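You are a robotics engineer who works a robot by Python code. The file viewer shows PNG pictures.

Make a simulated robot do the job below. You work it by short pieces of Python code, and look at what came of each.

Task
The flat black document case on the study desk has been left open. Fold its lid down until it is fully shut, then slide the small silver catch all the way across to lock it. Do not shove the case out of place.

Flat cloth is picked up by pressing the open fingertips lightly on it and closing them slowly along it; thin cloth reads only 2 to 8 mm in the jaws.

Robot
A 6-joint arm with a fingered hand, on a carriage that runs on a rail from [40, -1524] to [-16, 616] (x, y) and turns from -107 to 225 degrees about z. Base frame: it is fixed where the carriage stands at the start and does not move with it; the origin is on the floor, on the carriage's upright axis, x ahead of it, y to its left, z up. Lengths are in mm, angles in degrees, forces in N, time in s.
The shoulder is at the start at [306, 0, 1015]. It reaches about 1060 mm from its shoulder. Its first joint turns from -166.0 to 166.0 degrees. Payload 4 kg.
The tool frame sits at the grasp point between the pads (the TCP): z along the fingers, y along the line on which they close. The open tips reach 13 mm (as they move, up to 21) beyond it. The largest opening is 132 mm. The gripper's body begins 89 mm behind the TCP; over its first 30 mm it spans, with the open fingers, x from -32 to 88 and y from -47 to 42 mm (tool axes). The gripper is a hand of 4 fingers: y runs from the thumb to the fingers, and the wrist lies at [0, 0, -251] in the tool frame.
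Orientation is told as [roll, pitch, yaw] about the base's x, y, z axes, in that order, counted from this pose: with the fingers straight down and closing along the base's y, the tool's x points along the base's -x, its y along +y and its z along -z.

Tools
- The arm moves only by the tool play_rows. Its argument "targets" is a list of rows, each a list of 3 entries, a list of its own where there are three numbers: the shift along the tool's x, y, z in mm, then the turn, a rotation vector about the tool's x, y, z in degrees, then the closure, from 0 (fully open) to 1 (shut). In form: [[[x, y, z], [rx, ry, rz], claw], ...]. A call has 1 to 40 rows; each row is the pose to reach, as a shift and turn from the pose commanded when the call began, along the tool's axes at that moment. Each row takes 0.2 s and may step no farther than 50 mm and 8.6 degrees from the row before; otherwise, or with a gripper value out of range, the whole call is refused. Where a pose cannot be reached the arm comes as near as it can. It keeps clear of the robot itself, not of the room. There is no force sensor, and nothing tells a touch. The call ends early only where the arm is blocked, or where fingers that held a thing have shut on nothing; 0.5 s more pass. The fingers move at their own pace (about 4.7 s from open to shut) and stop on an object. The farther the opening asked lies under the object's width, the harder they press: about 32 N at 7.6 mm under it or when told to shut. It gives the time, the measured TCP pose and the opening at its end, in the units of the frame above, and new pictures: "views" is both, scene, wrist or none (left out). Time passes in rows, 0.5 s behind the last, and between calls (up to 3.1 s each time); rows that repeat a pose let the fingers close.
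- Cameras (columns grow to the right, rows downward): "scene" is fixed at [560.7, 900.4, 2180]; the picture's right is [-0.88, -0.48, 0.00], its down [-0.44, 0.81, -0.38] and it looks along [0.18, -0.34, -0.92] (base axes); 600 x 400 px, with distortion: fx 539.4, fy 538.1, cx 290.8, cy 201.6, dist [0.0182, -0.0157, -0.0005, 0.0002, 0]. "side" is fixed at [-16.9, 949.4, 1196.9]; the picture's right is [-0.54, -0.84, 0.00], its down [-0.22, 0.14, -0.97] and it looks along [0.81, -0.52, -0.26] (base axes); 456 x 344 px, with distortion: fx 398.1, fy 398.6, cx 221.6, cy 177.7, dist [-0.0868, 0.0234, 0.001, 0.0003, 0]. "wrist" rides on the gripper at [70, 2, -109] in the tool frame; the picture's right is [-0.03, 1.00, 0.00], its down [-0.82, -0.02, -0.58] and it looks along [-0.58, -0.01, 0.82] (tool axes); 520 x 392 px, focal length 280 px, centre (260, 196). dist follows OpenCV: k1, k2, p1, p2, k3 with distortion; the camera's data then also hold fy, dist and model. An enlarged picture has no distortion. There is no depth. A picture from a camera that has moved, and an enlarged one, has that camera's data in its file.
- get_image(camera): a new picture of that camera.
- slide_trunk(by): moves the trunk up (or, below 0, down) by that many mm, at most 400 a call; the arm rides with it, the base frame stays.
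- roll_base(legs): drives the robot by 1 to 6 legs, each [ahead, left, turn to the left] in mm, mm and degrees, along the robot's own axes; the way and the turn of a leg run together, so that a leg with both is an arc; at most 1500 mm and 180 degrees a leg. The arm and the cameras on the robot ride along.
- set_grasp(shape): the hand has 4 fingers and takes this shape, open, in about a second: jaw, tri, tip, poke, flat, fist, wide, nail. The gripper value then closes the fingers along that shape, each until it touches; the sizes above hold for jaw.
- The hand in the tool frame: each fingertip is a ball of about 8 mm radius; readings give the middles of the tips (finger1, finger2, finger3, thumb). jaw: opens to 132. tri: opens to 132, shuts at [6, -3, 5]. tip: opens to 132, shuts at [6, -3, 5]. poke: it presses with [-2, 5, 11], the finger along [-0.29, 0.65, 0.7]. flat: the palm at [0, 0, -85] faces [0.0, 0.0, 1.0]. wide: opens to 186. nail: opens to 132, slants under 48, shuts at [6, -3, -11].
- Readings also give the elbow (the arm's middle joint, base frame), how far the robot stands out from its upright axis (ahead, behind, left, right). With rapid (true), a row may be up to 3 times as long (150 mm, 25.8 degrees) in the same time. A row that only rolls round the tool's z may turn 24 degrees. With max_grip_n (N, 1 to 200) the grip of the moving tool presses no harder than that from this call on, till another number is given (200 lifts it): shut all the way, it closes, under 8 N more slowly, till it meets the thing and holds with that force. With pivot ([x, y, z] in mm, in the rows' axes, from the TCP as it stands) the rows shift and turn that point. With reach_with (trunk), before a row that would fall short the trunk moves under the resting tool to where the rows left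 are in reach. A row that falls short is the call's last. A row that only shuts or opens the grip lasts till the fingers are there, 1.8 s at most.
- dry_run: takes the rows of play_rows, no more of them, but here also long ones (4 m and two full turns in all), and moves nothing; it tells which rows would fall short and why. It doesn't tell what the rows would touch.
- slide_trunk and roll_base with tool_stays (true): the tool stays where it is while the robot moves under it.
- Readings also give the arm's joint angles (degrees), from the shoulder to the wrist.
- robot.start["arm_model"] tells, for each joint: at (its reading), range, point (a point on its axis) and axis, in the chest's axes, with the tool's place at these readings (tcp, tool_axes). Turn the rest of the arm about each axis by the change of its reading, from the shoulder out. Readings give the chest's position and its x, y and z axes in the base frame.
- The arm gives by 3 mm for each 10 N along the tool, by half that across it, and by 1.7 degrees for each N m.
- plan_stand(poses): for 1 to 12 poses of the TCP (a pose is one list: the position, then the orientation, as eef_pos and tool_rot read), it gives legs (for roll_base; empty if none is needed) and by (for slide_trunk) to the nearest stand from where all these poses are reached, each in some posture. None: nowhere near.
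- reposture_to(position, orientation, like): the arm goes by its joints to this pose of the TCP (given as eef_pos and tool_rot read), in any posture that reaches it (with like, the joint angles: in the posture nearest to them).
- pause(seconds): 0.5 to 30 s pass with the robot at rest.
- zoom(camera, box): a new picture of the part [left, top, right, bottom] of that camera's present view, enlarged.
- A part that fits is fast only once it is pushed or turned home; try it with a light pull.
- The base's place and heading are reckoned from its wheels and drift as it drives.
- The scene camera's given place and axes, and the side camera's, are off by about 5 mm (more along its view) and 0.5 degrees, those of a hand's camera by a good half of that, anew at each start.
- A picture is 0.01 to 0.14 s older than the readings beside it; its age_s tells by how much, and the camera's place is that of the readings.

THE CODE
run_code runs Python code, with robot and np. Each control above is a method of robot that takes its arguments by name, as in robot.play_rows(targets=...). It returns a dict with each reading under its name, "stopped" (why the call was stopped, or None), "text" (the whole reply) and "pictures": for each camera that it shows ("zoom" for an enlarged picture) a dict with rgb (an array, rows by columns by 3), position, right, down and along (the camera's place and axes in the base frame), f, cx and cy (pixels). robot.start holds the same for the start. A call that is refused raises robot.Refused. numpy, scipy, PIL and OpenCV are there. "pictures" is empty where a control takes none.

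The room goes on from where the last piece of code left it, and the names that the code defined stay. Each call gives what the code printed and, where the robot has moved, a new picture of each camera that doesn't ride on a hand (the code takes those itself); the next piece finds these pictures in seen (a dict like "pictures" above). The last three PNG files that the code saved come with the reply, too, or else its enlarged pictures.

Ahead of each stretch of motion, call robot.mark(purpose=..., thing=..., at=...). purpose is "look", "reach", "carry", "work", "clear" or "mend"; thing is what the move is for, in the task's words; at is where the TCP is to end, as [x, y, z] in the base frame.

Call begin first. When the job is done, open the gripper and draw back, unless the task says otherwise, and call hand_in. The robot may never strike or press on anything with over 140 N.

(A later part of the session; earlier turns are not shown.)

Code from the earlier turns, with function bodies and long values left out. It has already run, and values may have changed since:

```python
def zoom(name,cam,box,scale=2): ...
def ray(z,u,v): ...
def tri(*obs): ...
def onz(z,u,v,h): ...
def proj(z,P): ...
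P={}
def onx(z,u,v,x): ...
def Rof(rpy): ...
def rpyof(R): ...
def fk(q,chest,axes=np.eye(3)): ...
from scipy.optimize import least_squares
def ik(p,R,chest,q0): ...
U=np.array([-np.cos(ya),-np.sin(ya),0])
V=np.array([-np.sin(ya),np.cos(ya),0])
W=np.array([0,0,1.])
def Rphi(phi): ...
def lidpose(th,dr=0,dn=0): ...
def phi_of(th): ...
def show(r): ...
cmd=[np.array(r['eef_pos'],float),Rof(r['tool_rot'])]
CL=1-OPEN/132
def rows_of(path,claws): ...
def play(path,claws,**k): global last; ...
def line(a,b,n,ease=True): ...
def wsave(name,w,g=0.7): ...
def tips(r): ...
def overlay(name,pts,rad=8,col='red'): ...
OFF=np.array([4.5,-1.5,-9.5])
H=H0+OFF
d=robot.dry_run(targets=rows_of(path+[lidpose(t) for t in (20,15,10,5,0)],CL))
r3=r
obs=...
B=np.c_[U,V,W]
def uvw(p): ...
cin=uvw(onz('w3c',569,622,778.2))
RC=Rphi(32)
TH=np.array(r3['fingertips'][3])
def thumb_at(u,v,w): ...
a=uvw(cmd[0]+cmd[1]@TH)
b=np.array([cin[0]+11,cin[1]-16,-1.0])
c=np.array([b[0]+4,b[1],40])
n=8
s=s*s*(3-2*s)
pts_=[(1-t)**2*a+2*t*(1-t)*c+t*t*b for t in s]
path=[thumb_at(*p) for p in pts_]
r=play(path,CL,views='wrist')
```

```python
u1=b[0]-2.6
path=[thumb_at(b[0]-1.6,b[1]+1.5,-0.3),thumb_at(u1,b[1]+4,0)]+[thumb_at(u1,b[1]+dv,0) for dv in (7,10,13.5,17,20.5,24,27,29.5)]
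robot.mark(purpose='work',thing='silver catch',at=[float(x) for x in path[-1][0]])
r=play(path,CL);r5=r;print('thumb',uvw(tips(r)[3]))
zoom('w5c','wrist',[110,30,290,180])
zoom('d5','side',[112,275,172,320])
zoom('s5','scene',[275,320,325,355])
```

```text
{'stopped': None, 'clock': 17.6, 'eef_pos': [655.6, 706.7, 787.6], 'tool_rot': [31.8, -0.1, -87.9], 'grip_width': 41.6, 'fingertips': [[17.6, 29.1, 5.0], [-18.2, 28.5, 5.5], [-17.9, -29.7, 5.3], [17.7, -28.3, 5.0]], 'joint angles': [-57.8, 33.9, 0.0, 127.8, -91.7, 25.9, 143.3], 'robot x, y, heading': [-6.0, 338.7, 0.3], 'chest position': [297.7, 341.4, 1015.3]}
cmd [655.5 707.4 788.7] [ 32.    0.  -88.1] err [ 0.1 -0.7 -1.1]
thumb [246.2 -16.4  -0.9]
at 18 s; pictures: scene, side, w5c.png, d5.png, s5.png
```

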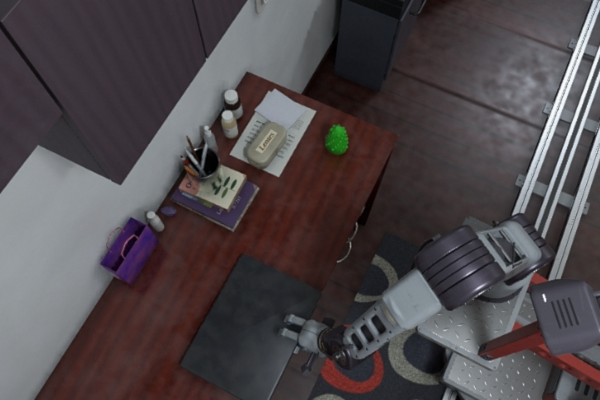

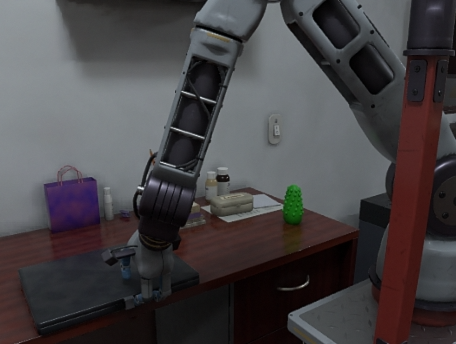

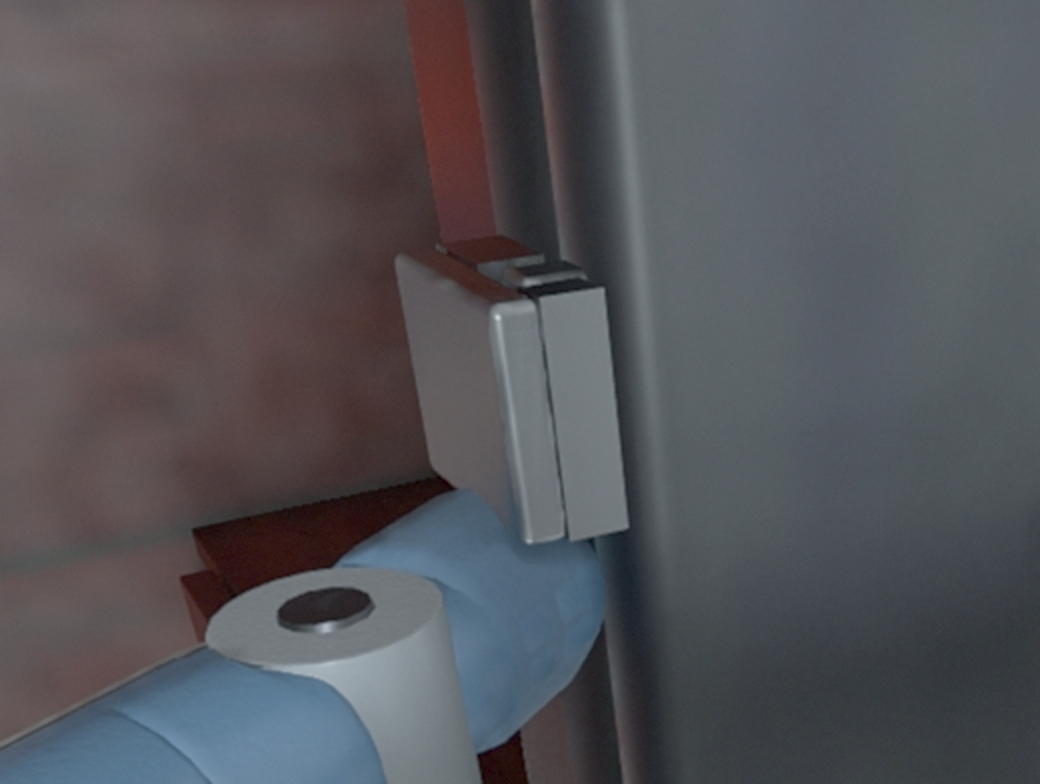

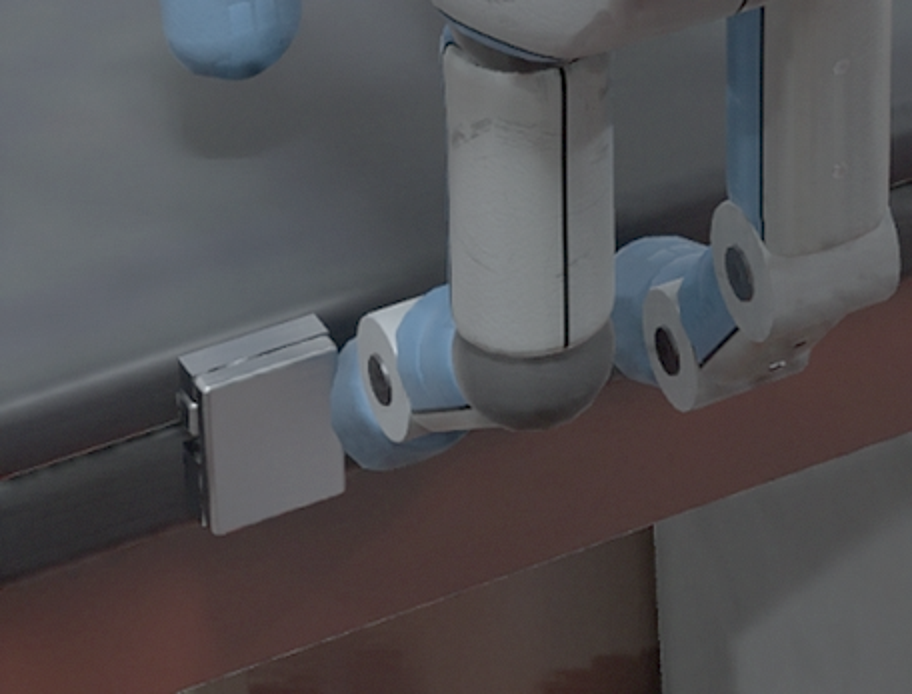

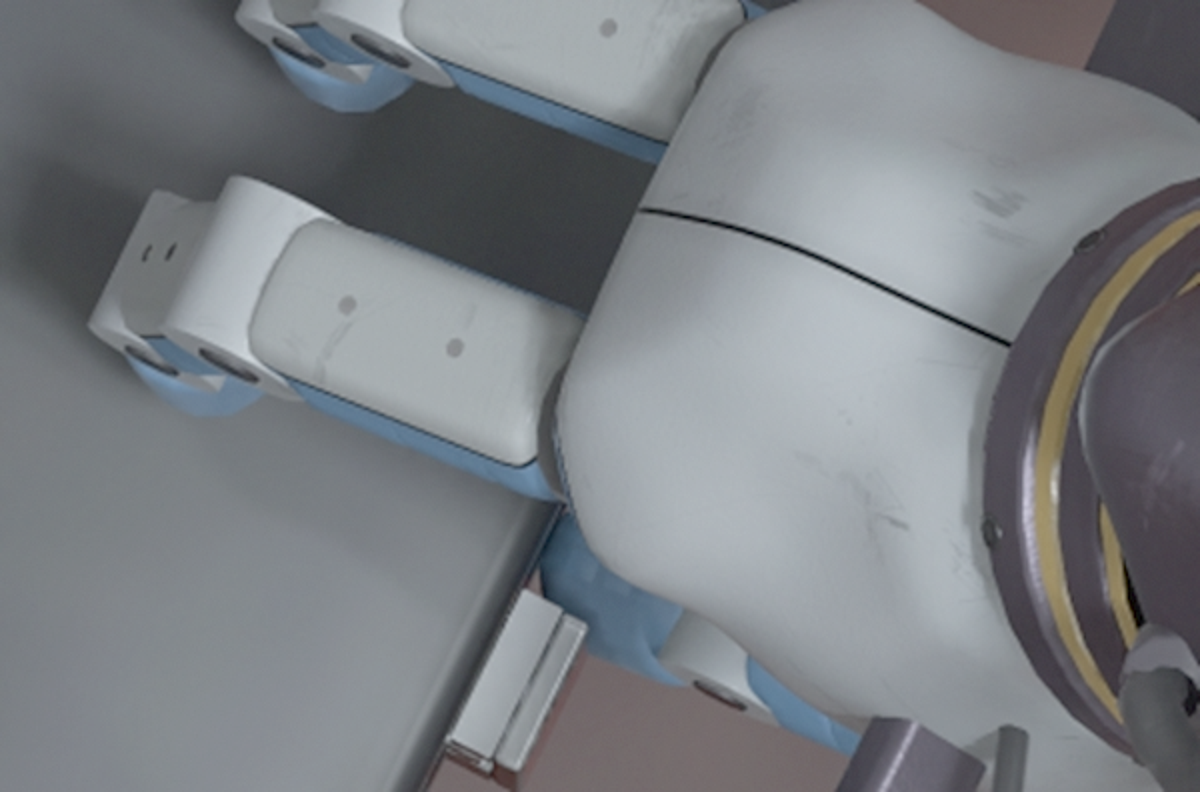

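```python
import cv2
cb=[22,310,67,344]
zoom('c5','side',cb)
zoom('d_left5','side',[10,260,110,340])
path=[thumb_at(u1,b[1]+dv,0) for dv in (31.5,33.5)]
robot.mark(purpose='work',thing='silver catch',at=[float(x) for x in path[-1][0]])
r=play(path,CL);r6=r;print('thumb',uvw(tips(r)[3]))
zoom('c6','side',cb)
def shift(a,b,box):
    A=cv2.imread(a+'.png',0);Bm=cv2.imread(b+'.png',0);l,t,rr,bb=box
    m=cv2.matchTemplate(Bm,A[t:bb,l:rr],cv2.TM_CCOEFF_NORMED);_,mx,_,loc=cv2.minMaxLoc(m);return (loc[0]-l,loc[1]-t),round(mx,3)
zoom('d_left6','side',[10,260,110,340])
print('case corner px',shift('d_left','d_left5',(240,510,330,620)),shift('d_left','d_left6',(240,510,330,620)))
zoom('w6c','wrist',[110,30,290,180])
zoom('d6','side',[112,275,172,320])
zoom('s6','scene',[275,320,325,355])
print('catch px',shift('d5','d6',(195,325,320,530)),shift('s5','s6',(470,600,570,740)),'finger',shift('s5','s6',(90,180,400,420)))
```

```text
{'stopped': None, 'clock': 18.3, 'eef_pos': [655.0, 709.1, 786.2], 'tool_rot': [31.8, -0.1, -88.0], 'grip_width': 42.5, 'fingertips': [[17.6, 29.1, 5.0], [-18.2, 28.5, 5.5], [-17.9, -29.7, 5.3], [18.0, -28.7, 4.6]], 'joint angles': [-58.1, 34.1, 0.0, 127.4, -90.8, 26.1, 142.6], 'robot x, y, heading': [-6.0, 338.7, 0.3], 'chest position': [297.7, 341.3, 1015.3]}
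cmd [655.3 711.4 788.7] [ 32.    0.  -88.1] err [-0.3 -2.3 -2.5]
thumb [247.3 -13.6  -2.2]
case corner px ((0, 0), 0.998) ((0, 0), 0.998)
catch px ((-10, 3), 0.963) ((-6, 12), 0.99) finger ((-9, 25), 0.996)
at 18 s; pictures: scene, side, w6c.png, d6.png, s6.png
```

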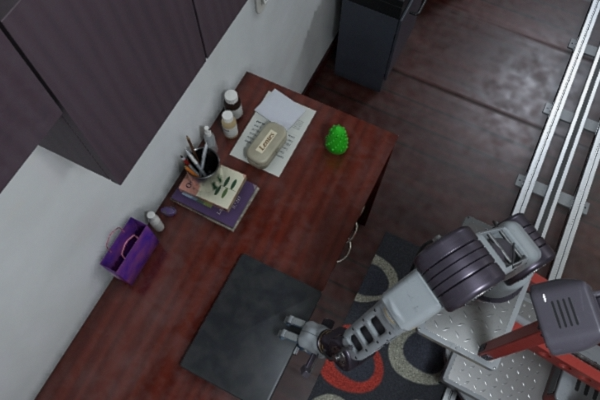

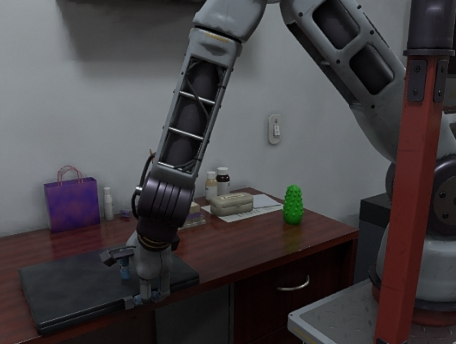

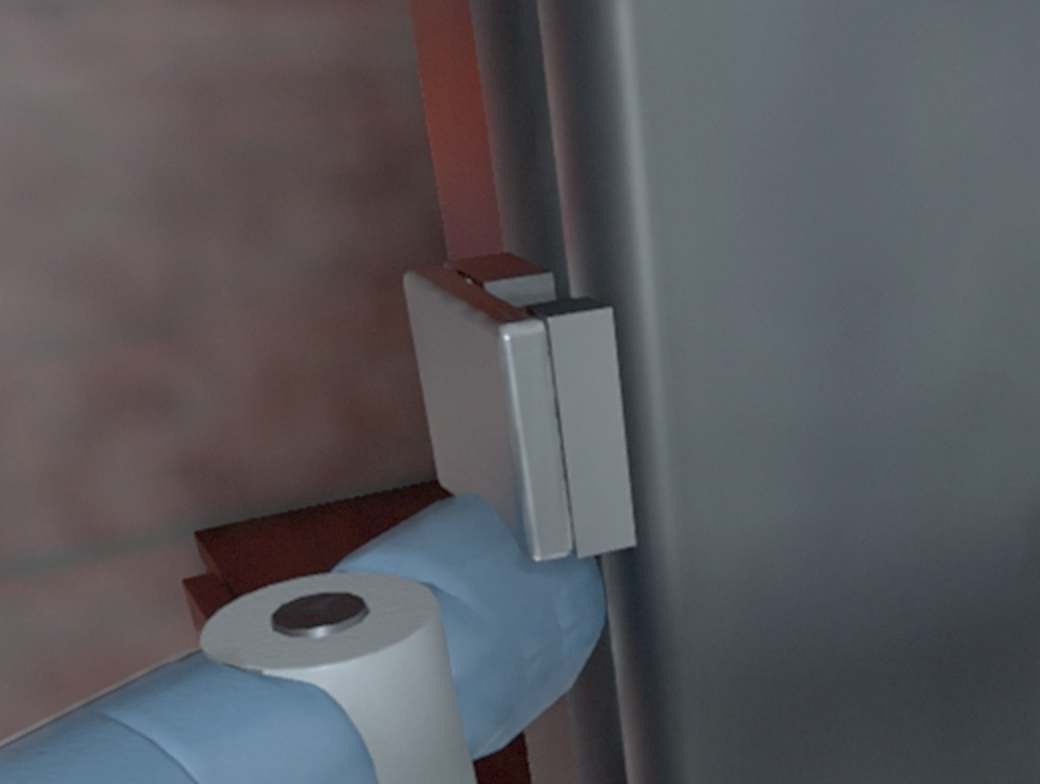

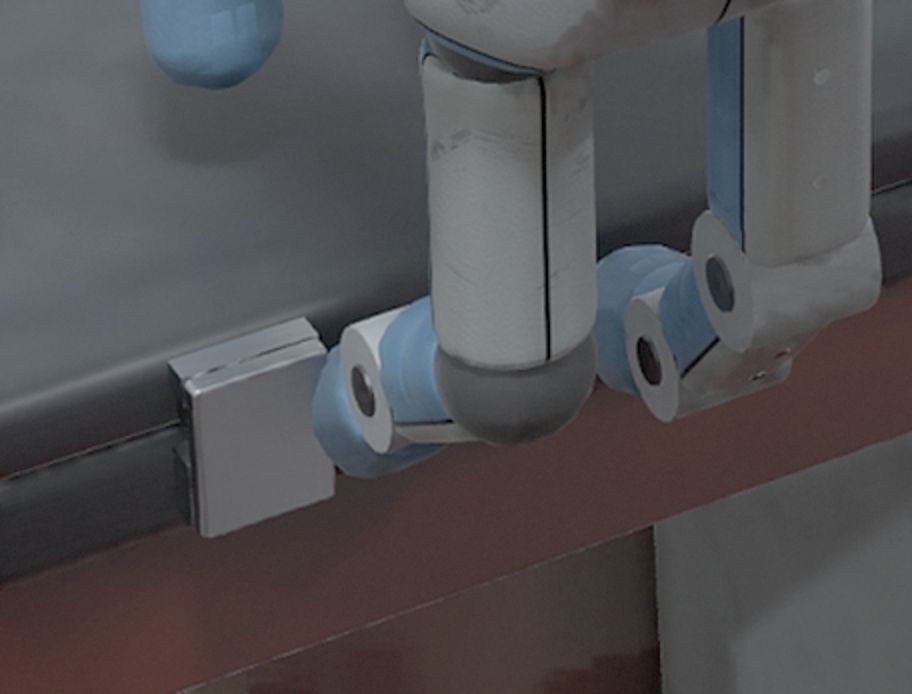

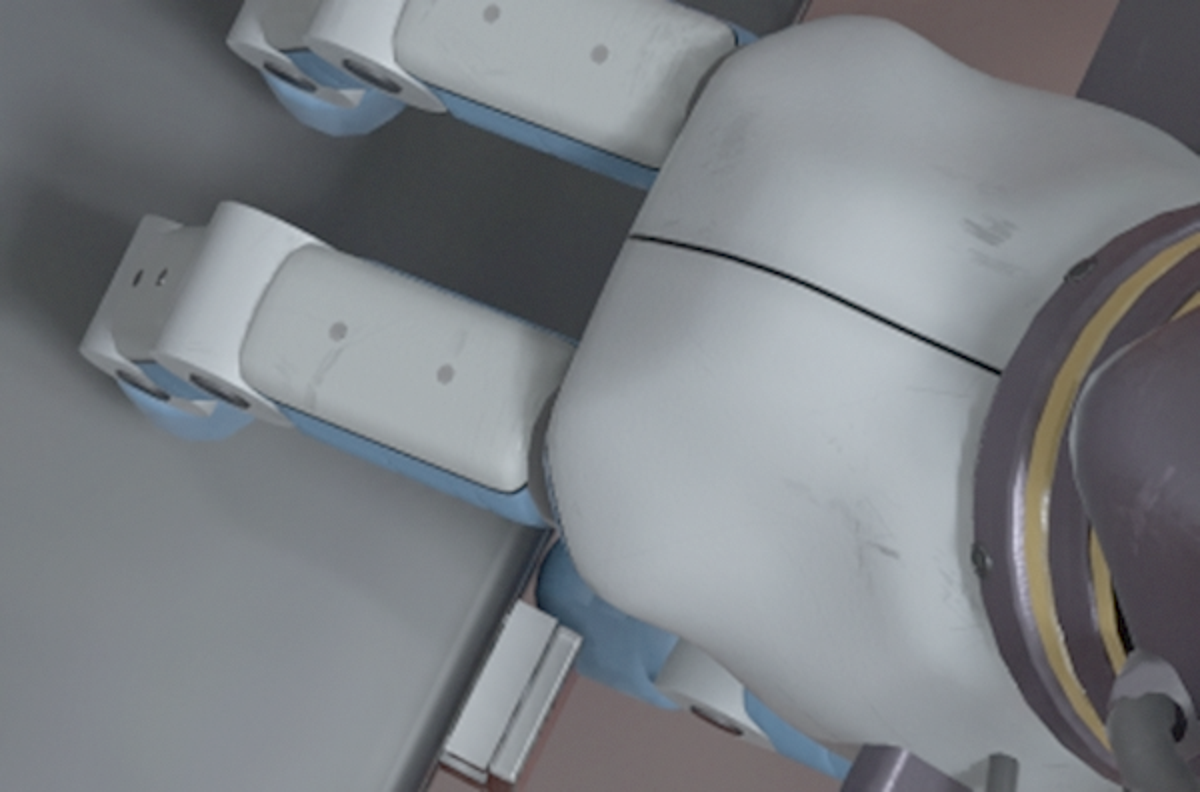

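```python
v1=b[1]+33.5
wp=[(u1+1.5,v1-4,0.5),(u1+7,v1-9,5),(u1+14,v1-13,18),(u1+20,v1-17,38),(u1+24,v1-21,62),(u1+26,v1-25,86),(u1+27,v1-28,108),(u1+27,v1-31,127),(u1+27,v1-33,142),(u1+27,v1-35,153),(u1+27,v1-36,161),(u1+27,v1-37,167),(u1+27,v1-37,170)]
path=[thumb_at(*p) for p in wp];cl=[CL]+[0]*(len(wp)-1)
d=robot.dry_run(targets=rows_of(path,cl));print(d['text']);assert 'every row' in d['text']
robot.mark(purpose='clear',thing='silver catch',at=[float(x) for x in path[-1][0]])
r=play(path,cl)
zoom('d_left7','side',[10,260,110,340])
zoom('d7','side',[112,275,172,320])
zoom('s7','scene',[275,320,325,355])
zoom('d_all7','side',[0,140,215,344],2)
print('case',shift('d_left','d_left7',(240,510,330,620)),'catch',shift('d6','d7',(185,328,305,533)),shift('s6','s7',(464,612,560,752)),'total',shift('s4','s7',(535,425,665,615)))
```

```text
every row is in reach
fingertips at the last pose, as now bent (base frame): [[656.0, 692.0, 969.0], [657.0, 656.0, 969.0], [608.0, 654.0, 938.0], [607.0, 690.0, 938.0]]
{'stopped': None, 'clock': 21.4, 'eef_pos': [628.3, 674.4, 958.3], 'tool_rot': [31.8, 0.0, -88.0], 'grip_width': 132.1, 'fingertips': [[18.2, 73.6, 5.9], [-17.9, 73.9, 6.2], [-17.8, -74.6, 4.3], [19.1, -74.8, 5.6]], 'joint angles': [-58.5, 8.9, 0.0, 129.7, -51.9, 34.1, 98.9], 'robot x, y, heading': [-6.1, 338.7, 0.3], 'chest position': [297.7, 341.4, 1015.3]}
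cmd [629.6 673.5 958.7] [ 32.    0.  -88.1] err [-1.3  0.9 -0.4]
case ((-2, 0), 0.991) catch ((-4, 2), 0.895) ((0, 3), 0.956) total ((-86, 177), 0.82)
at 21 s; pictures: scene, side, d7.png, s7.png, d_all7.png
```

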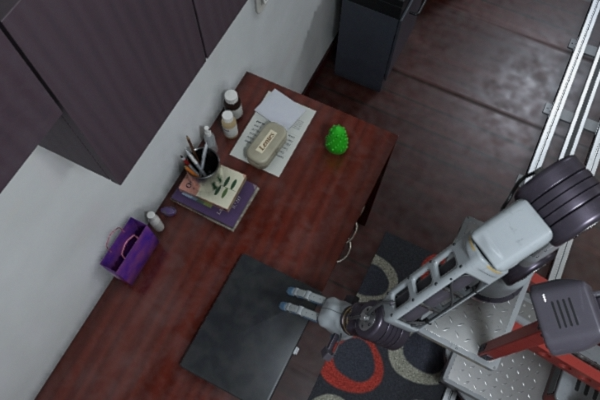

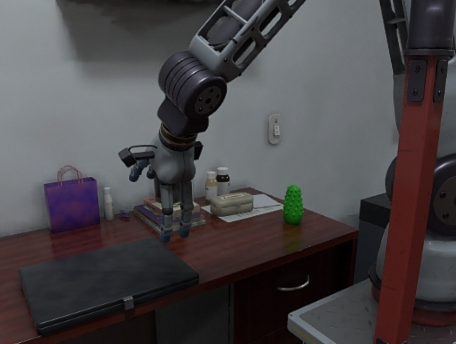

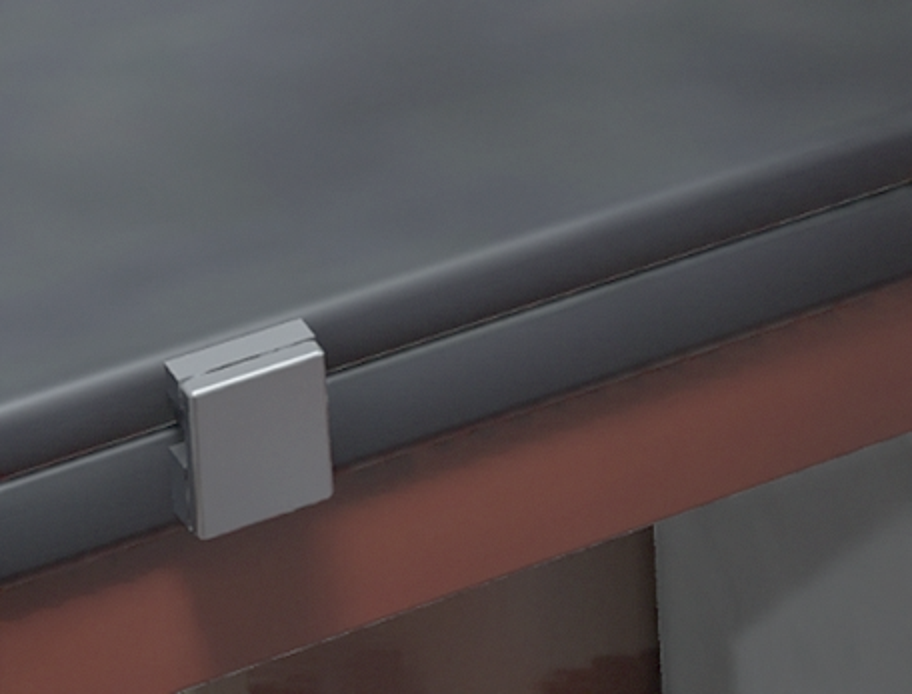

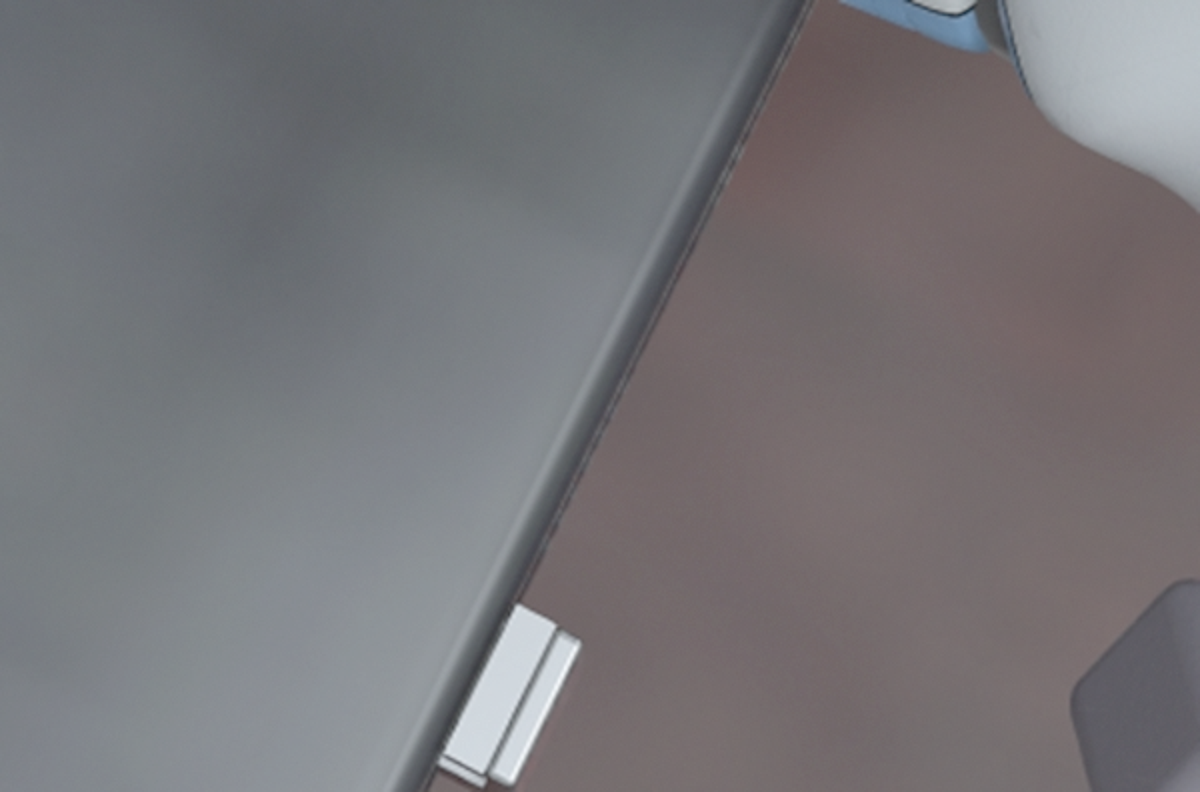

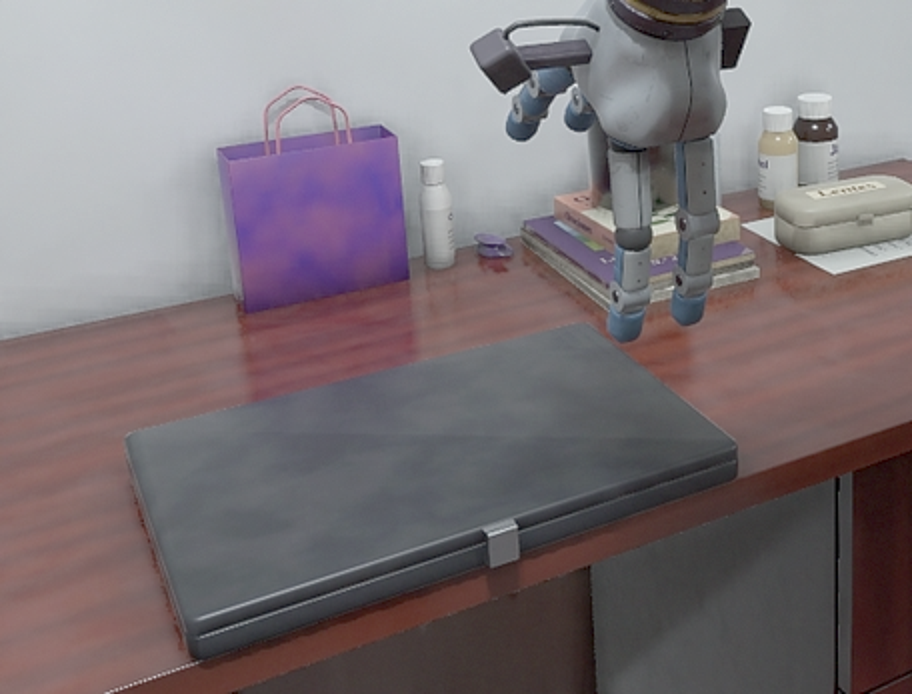

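Request:
hand_in()

```text
Handed in.
```

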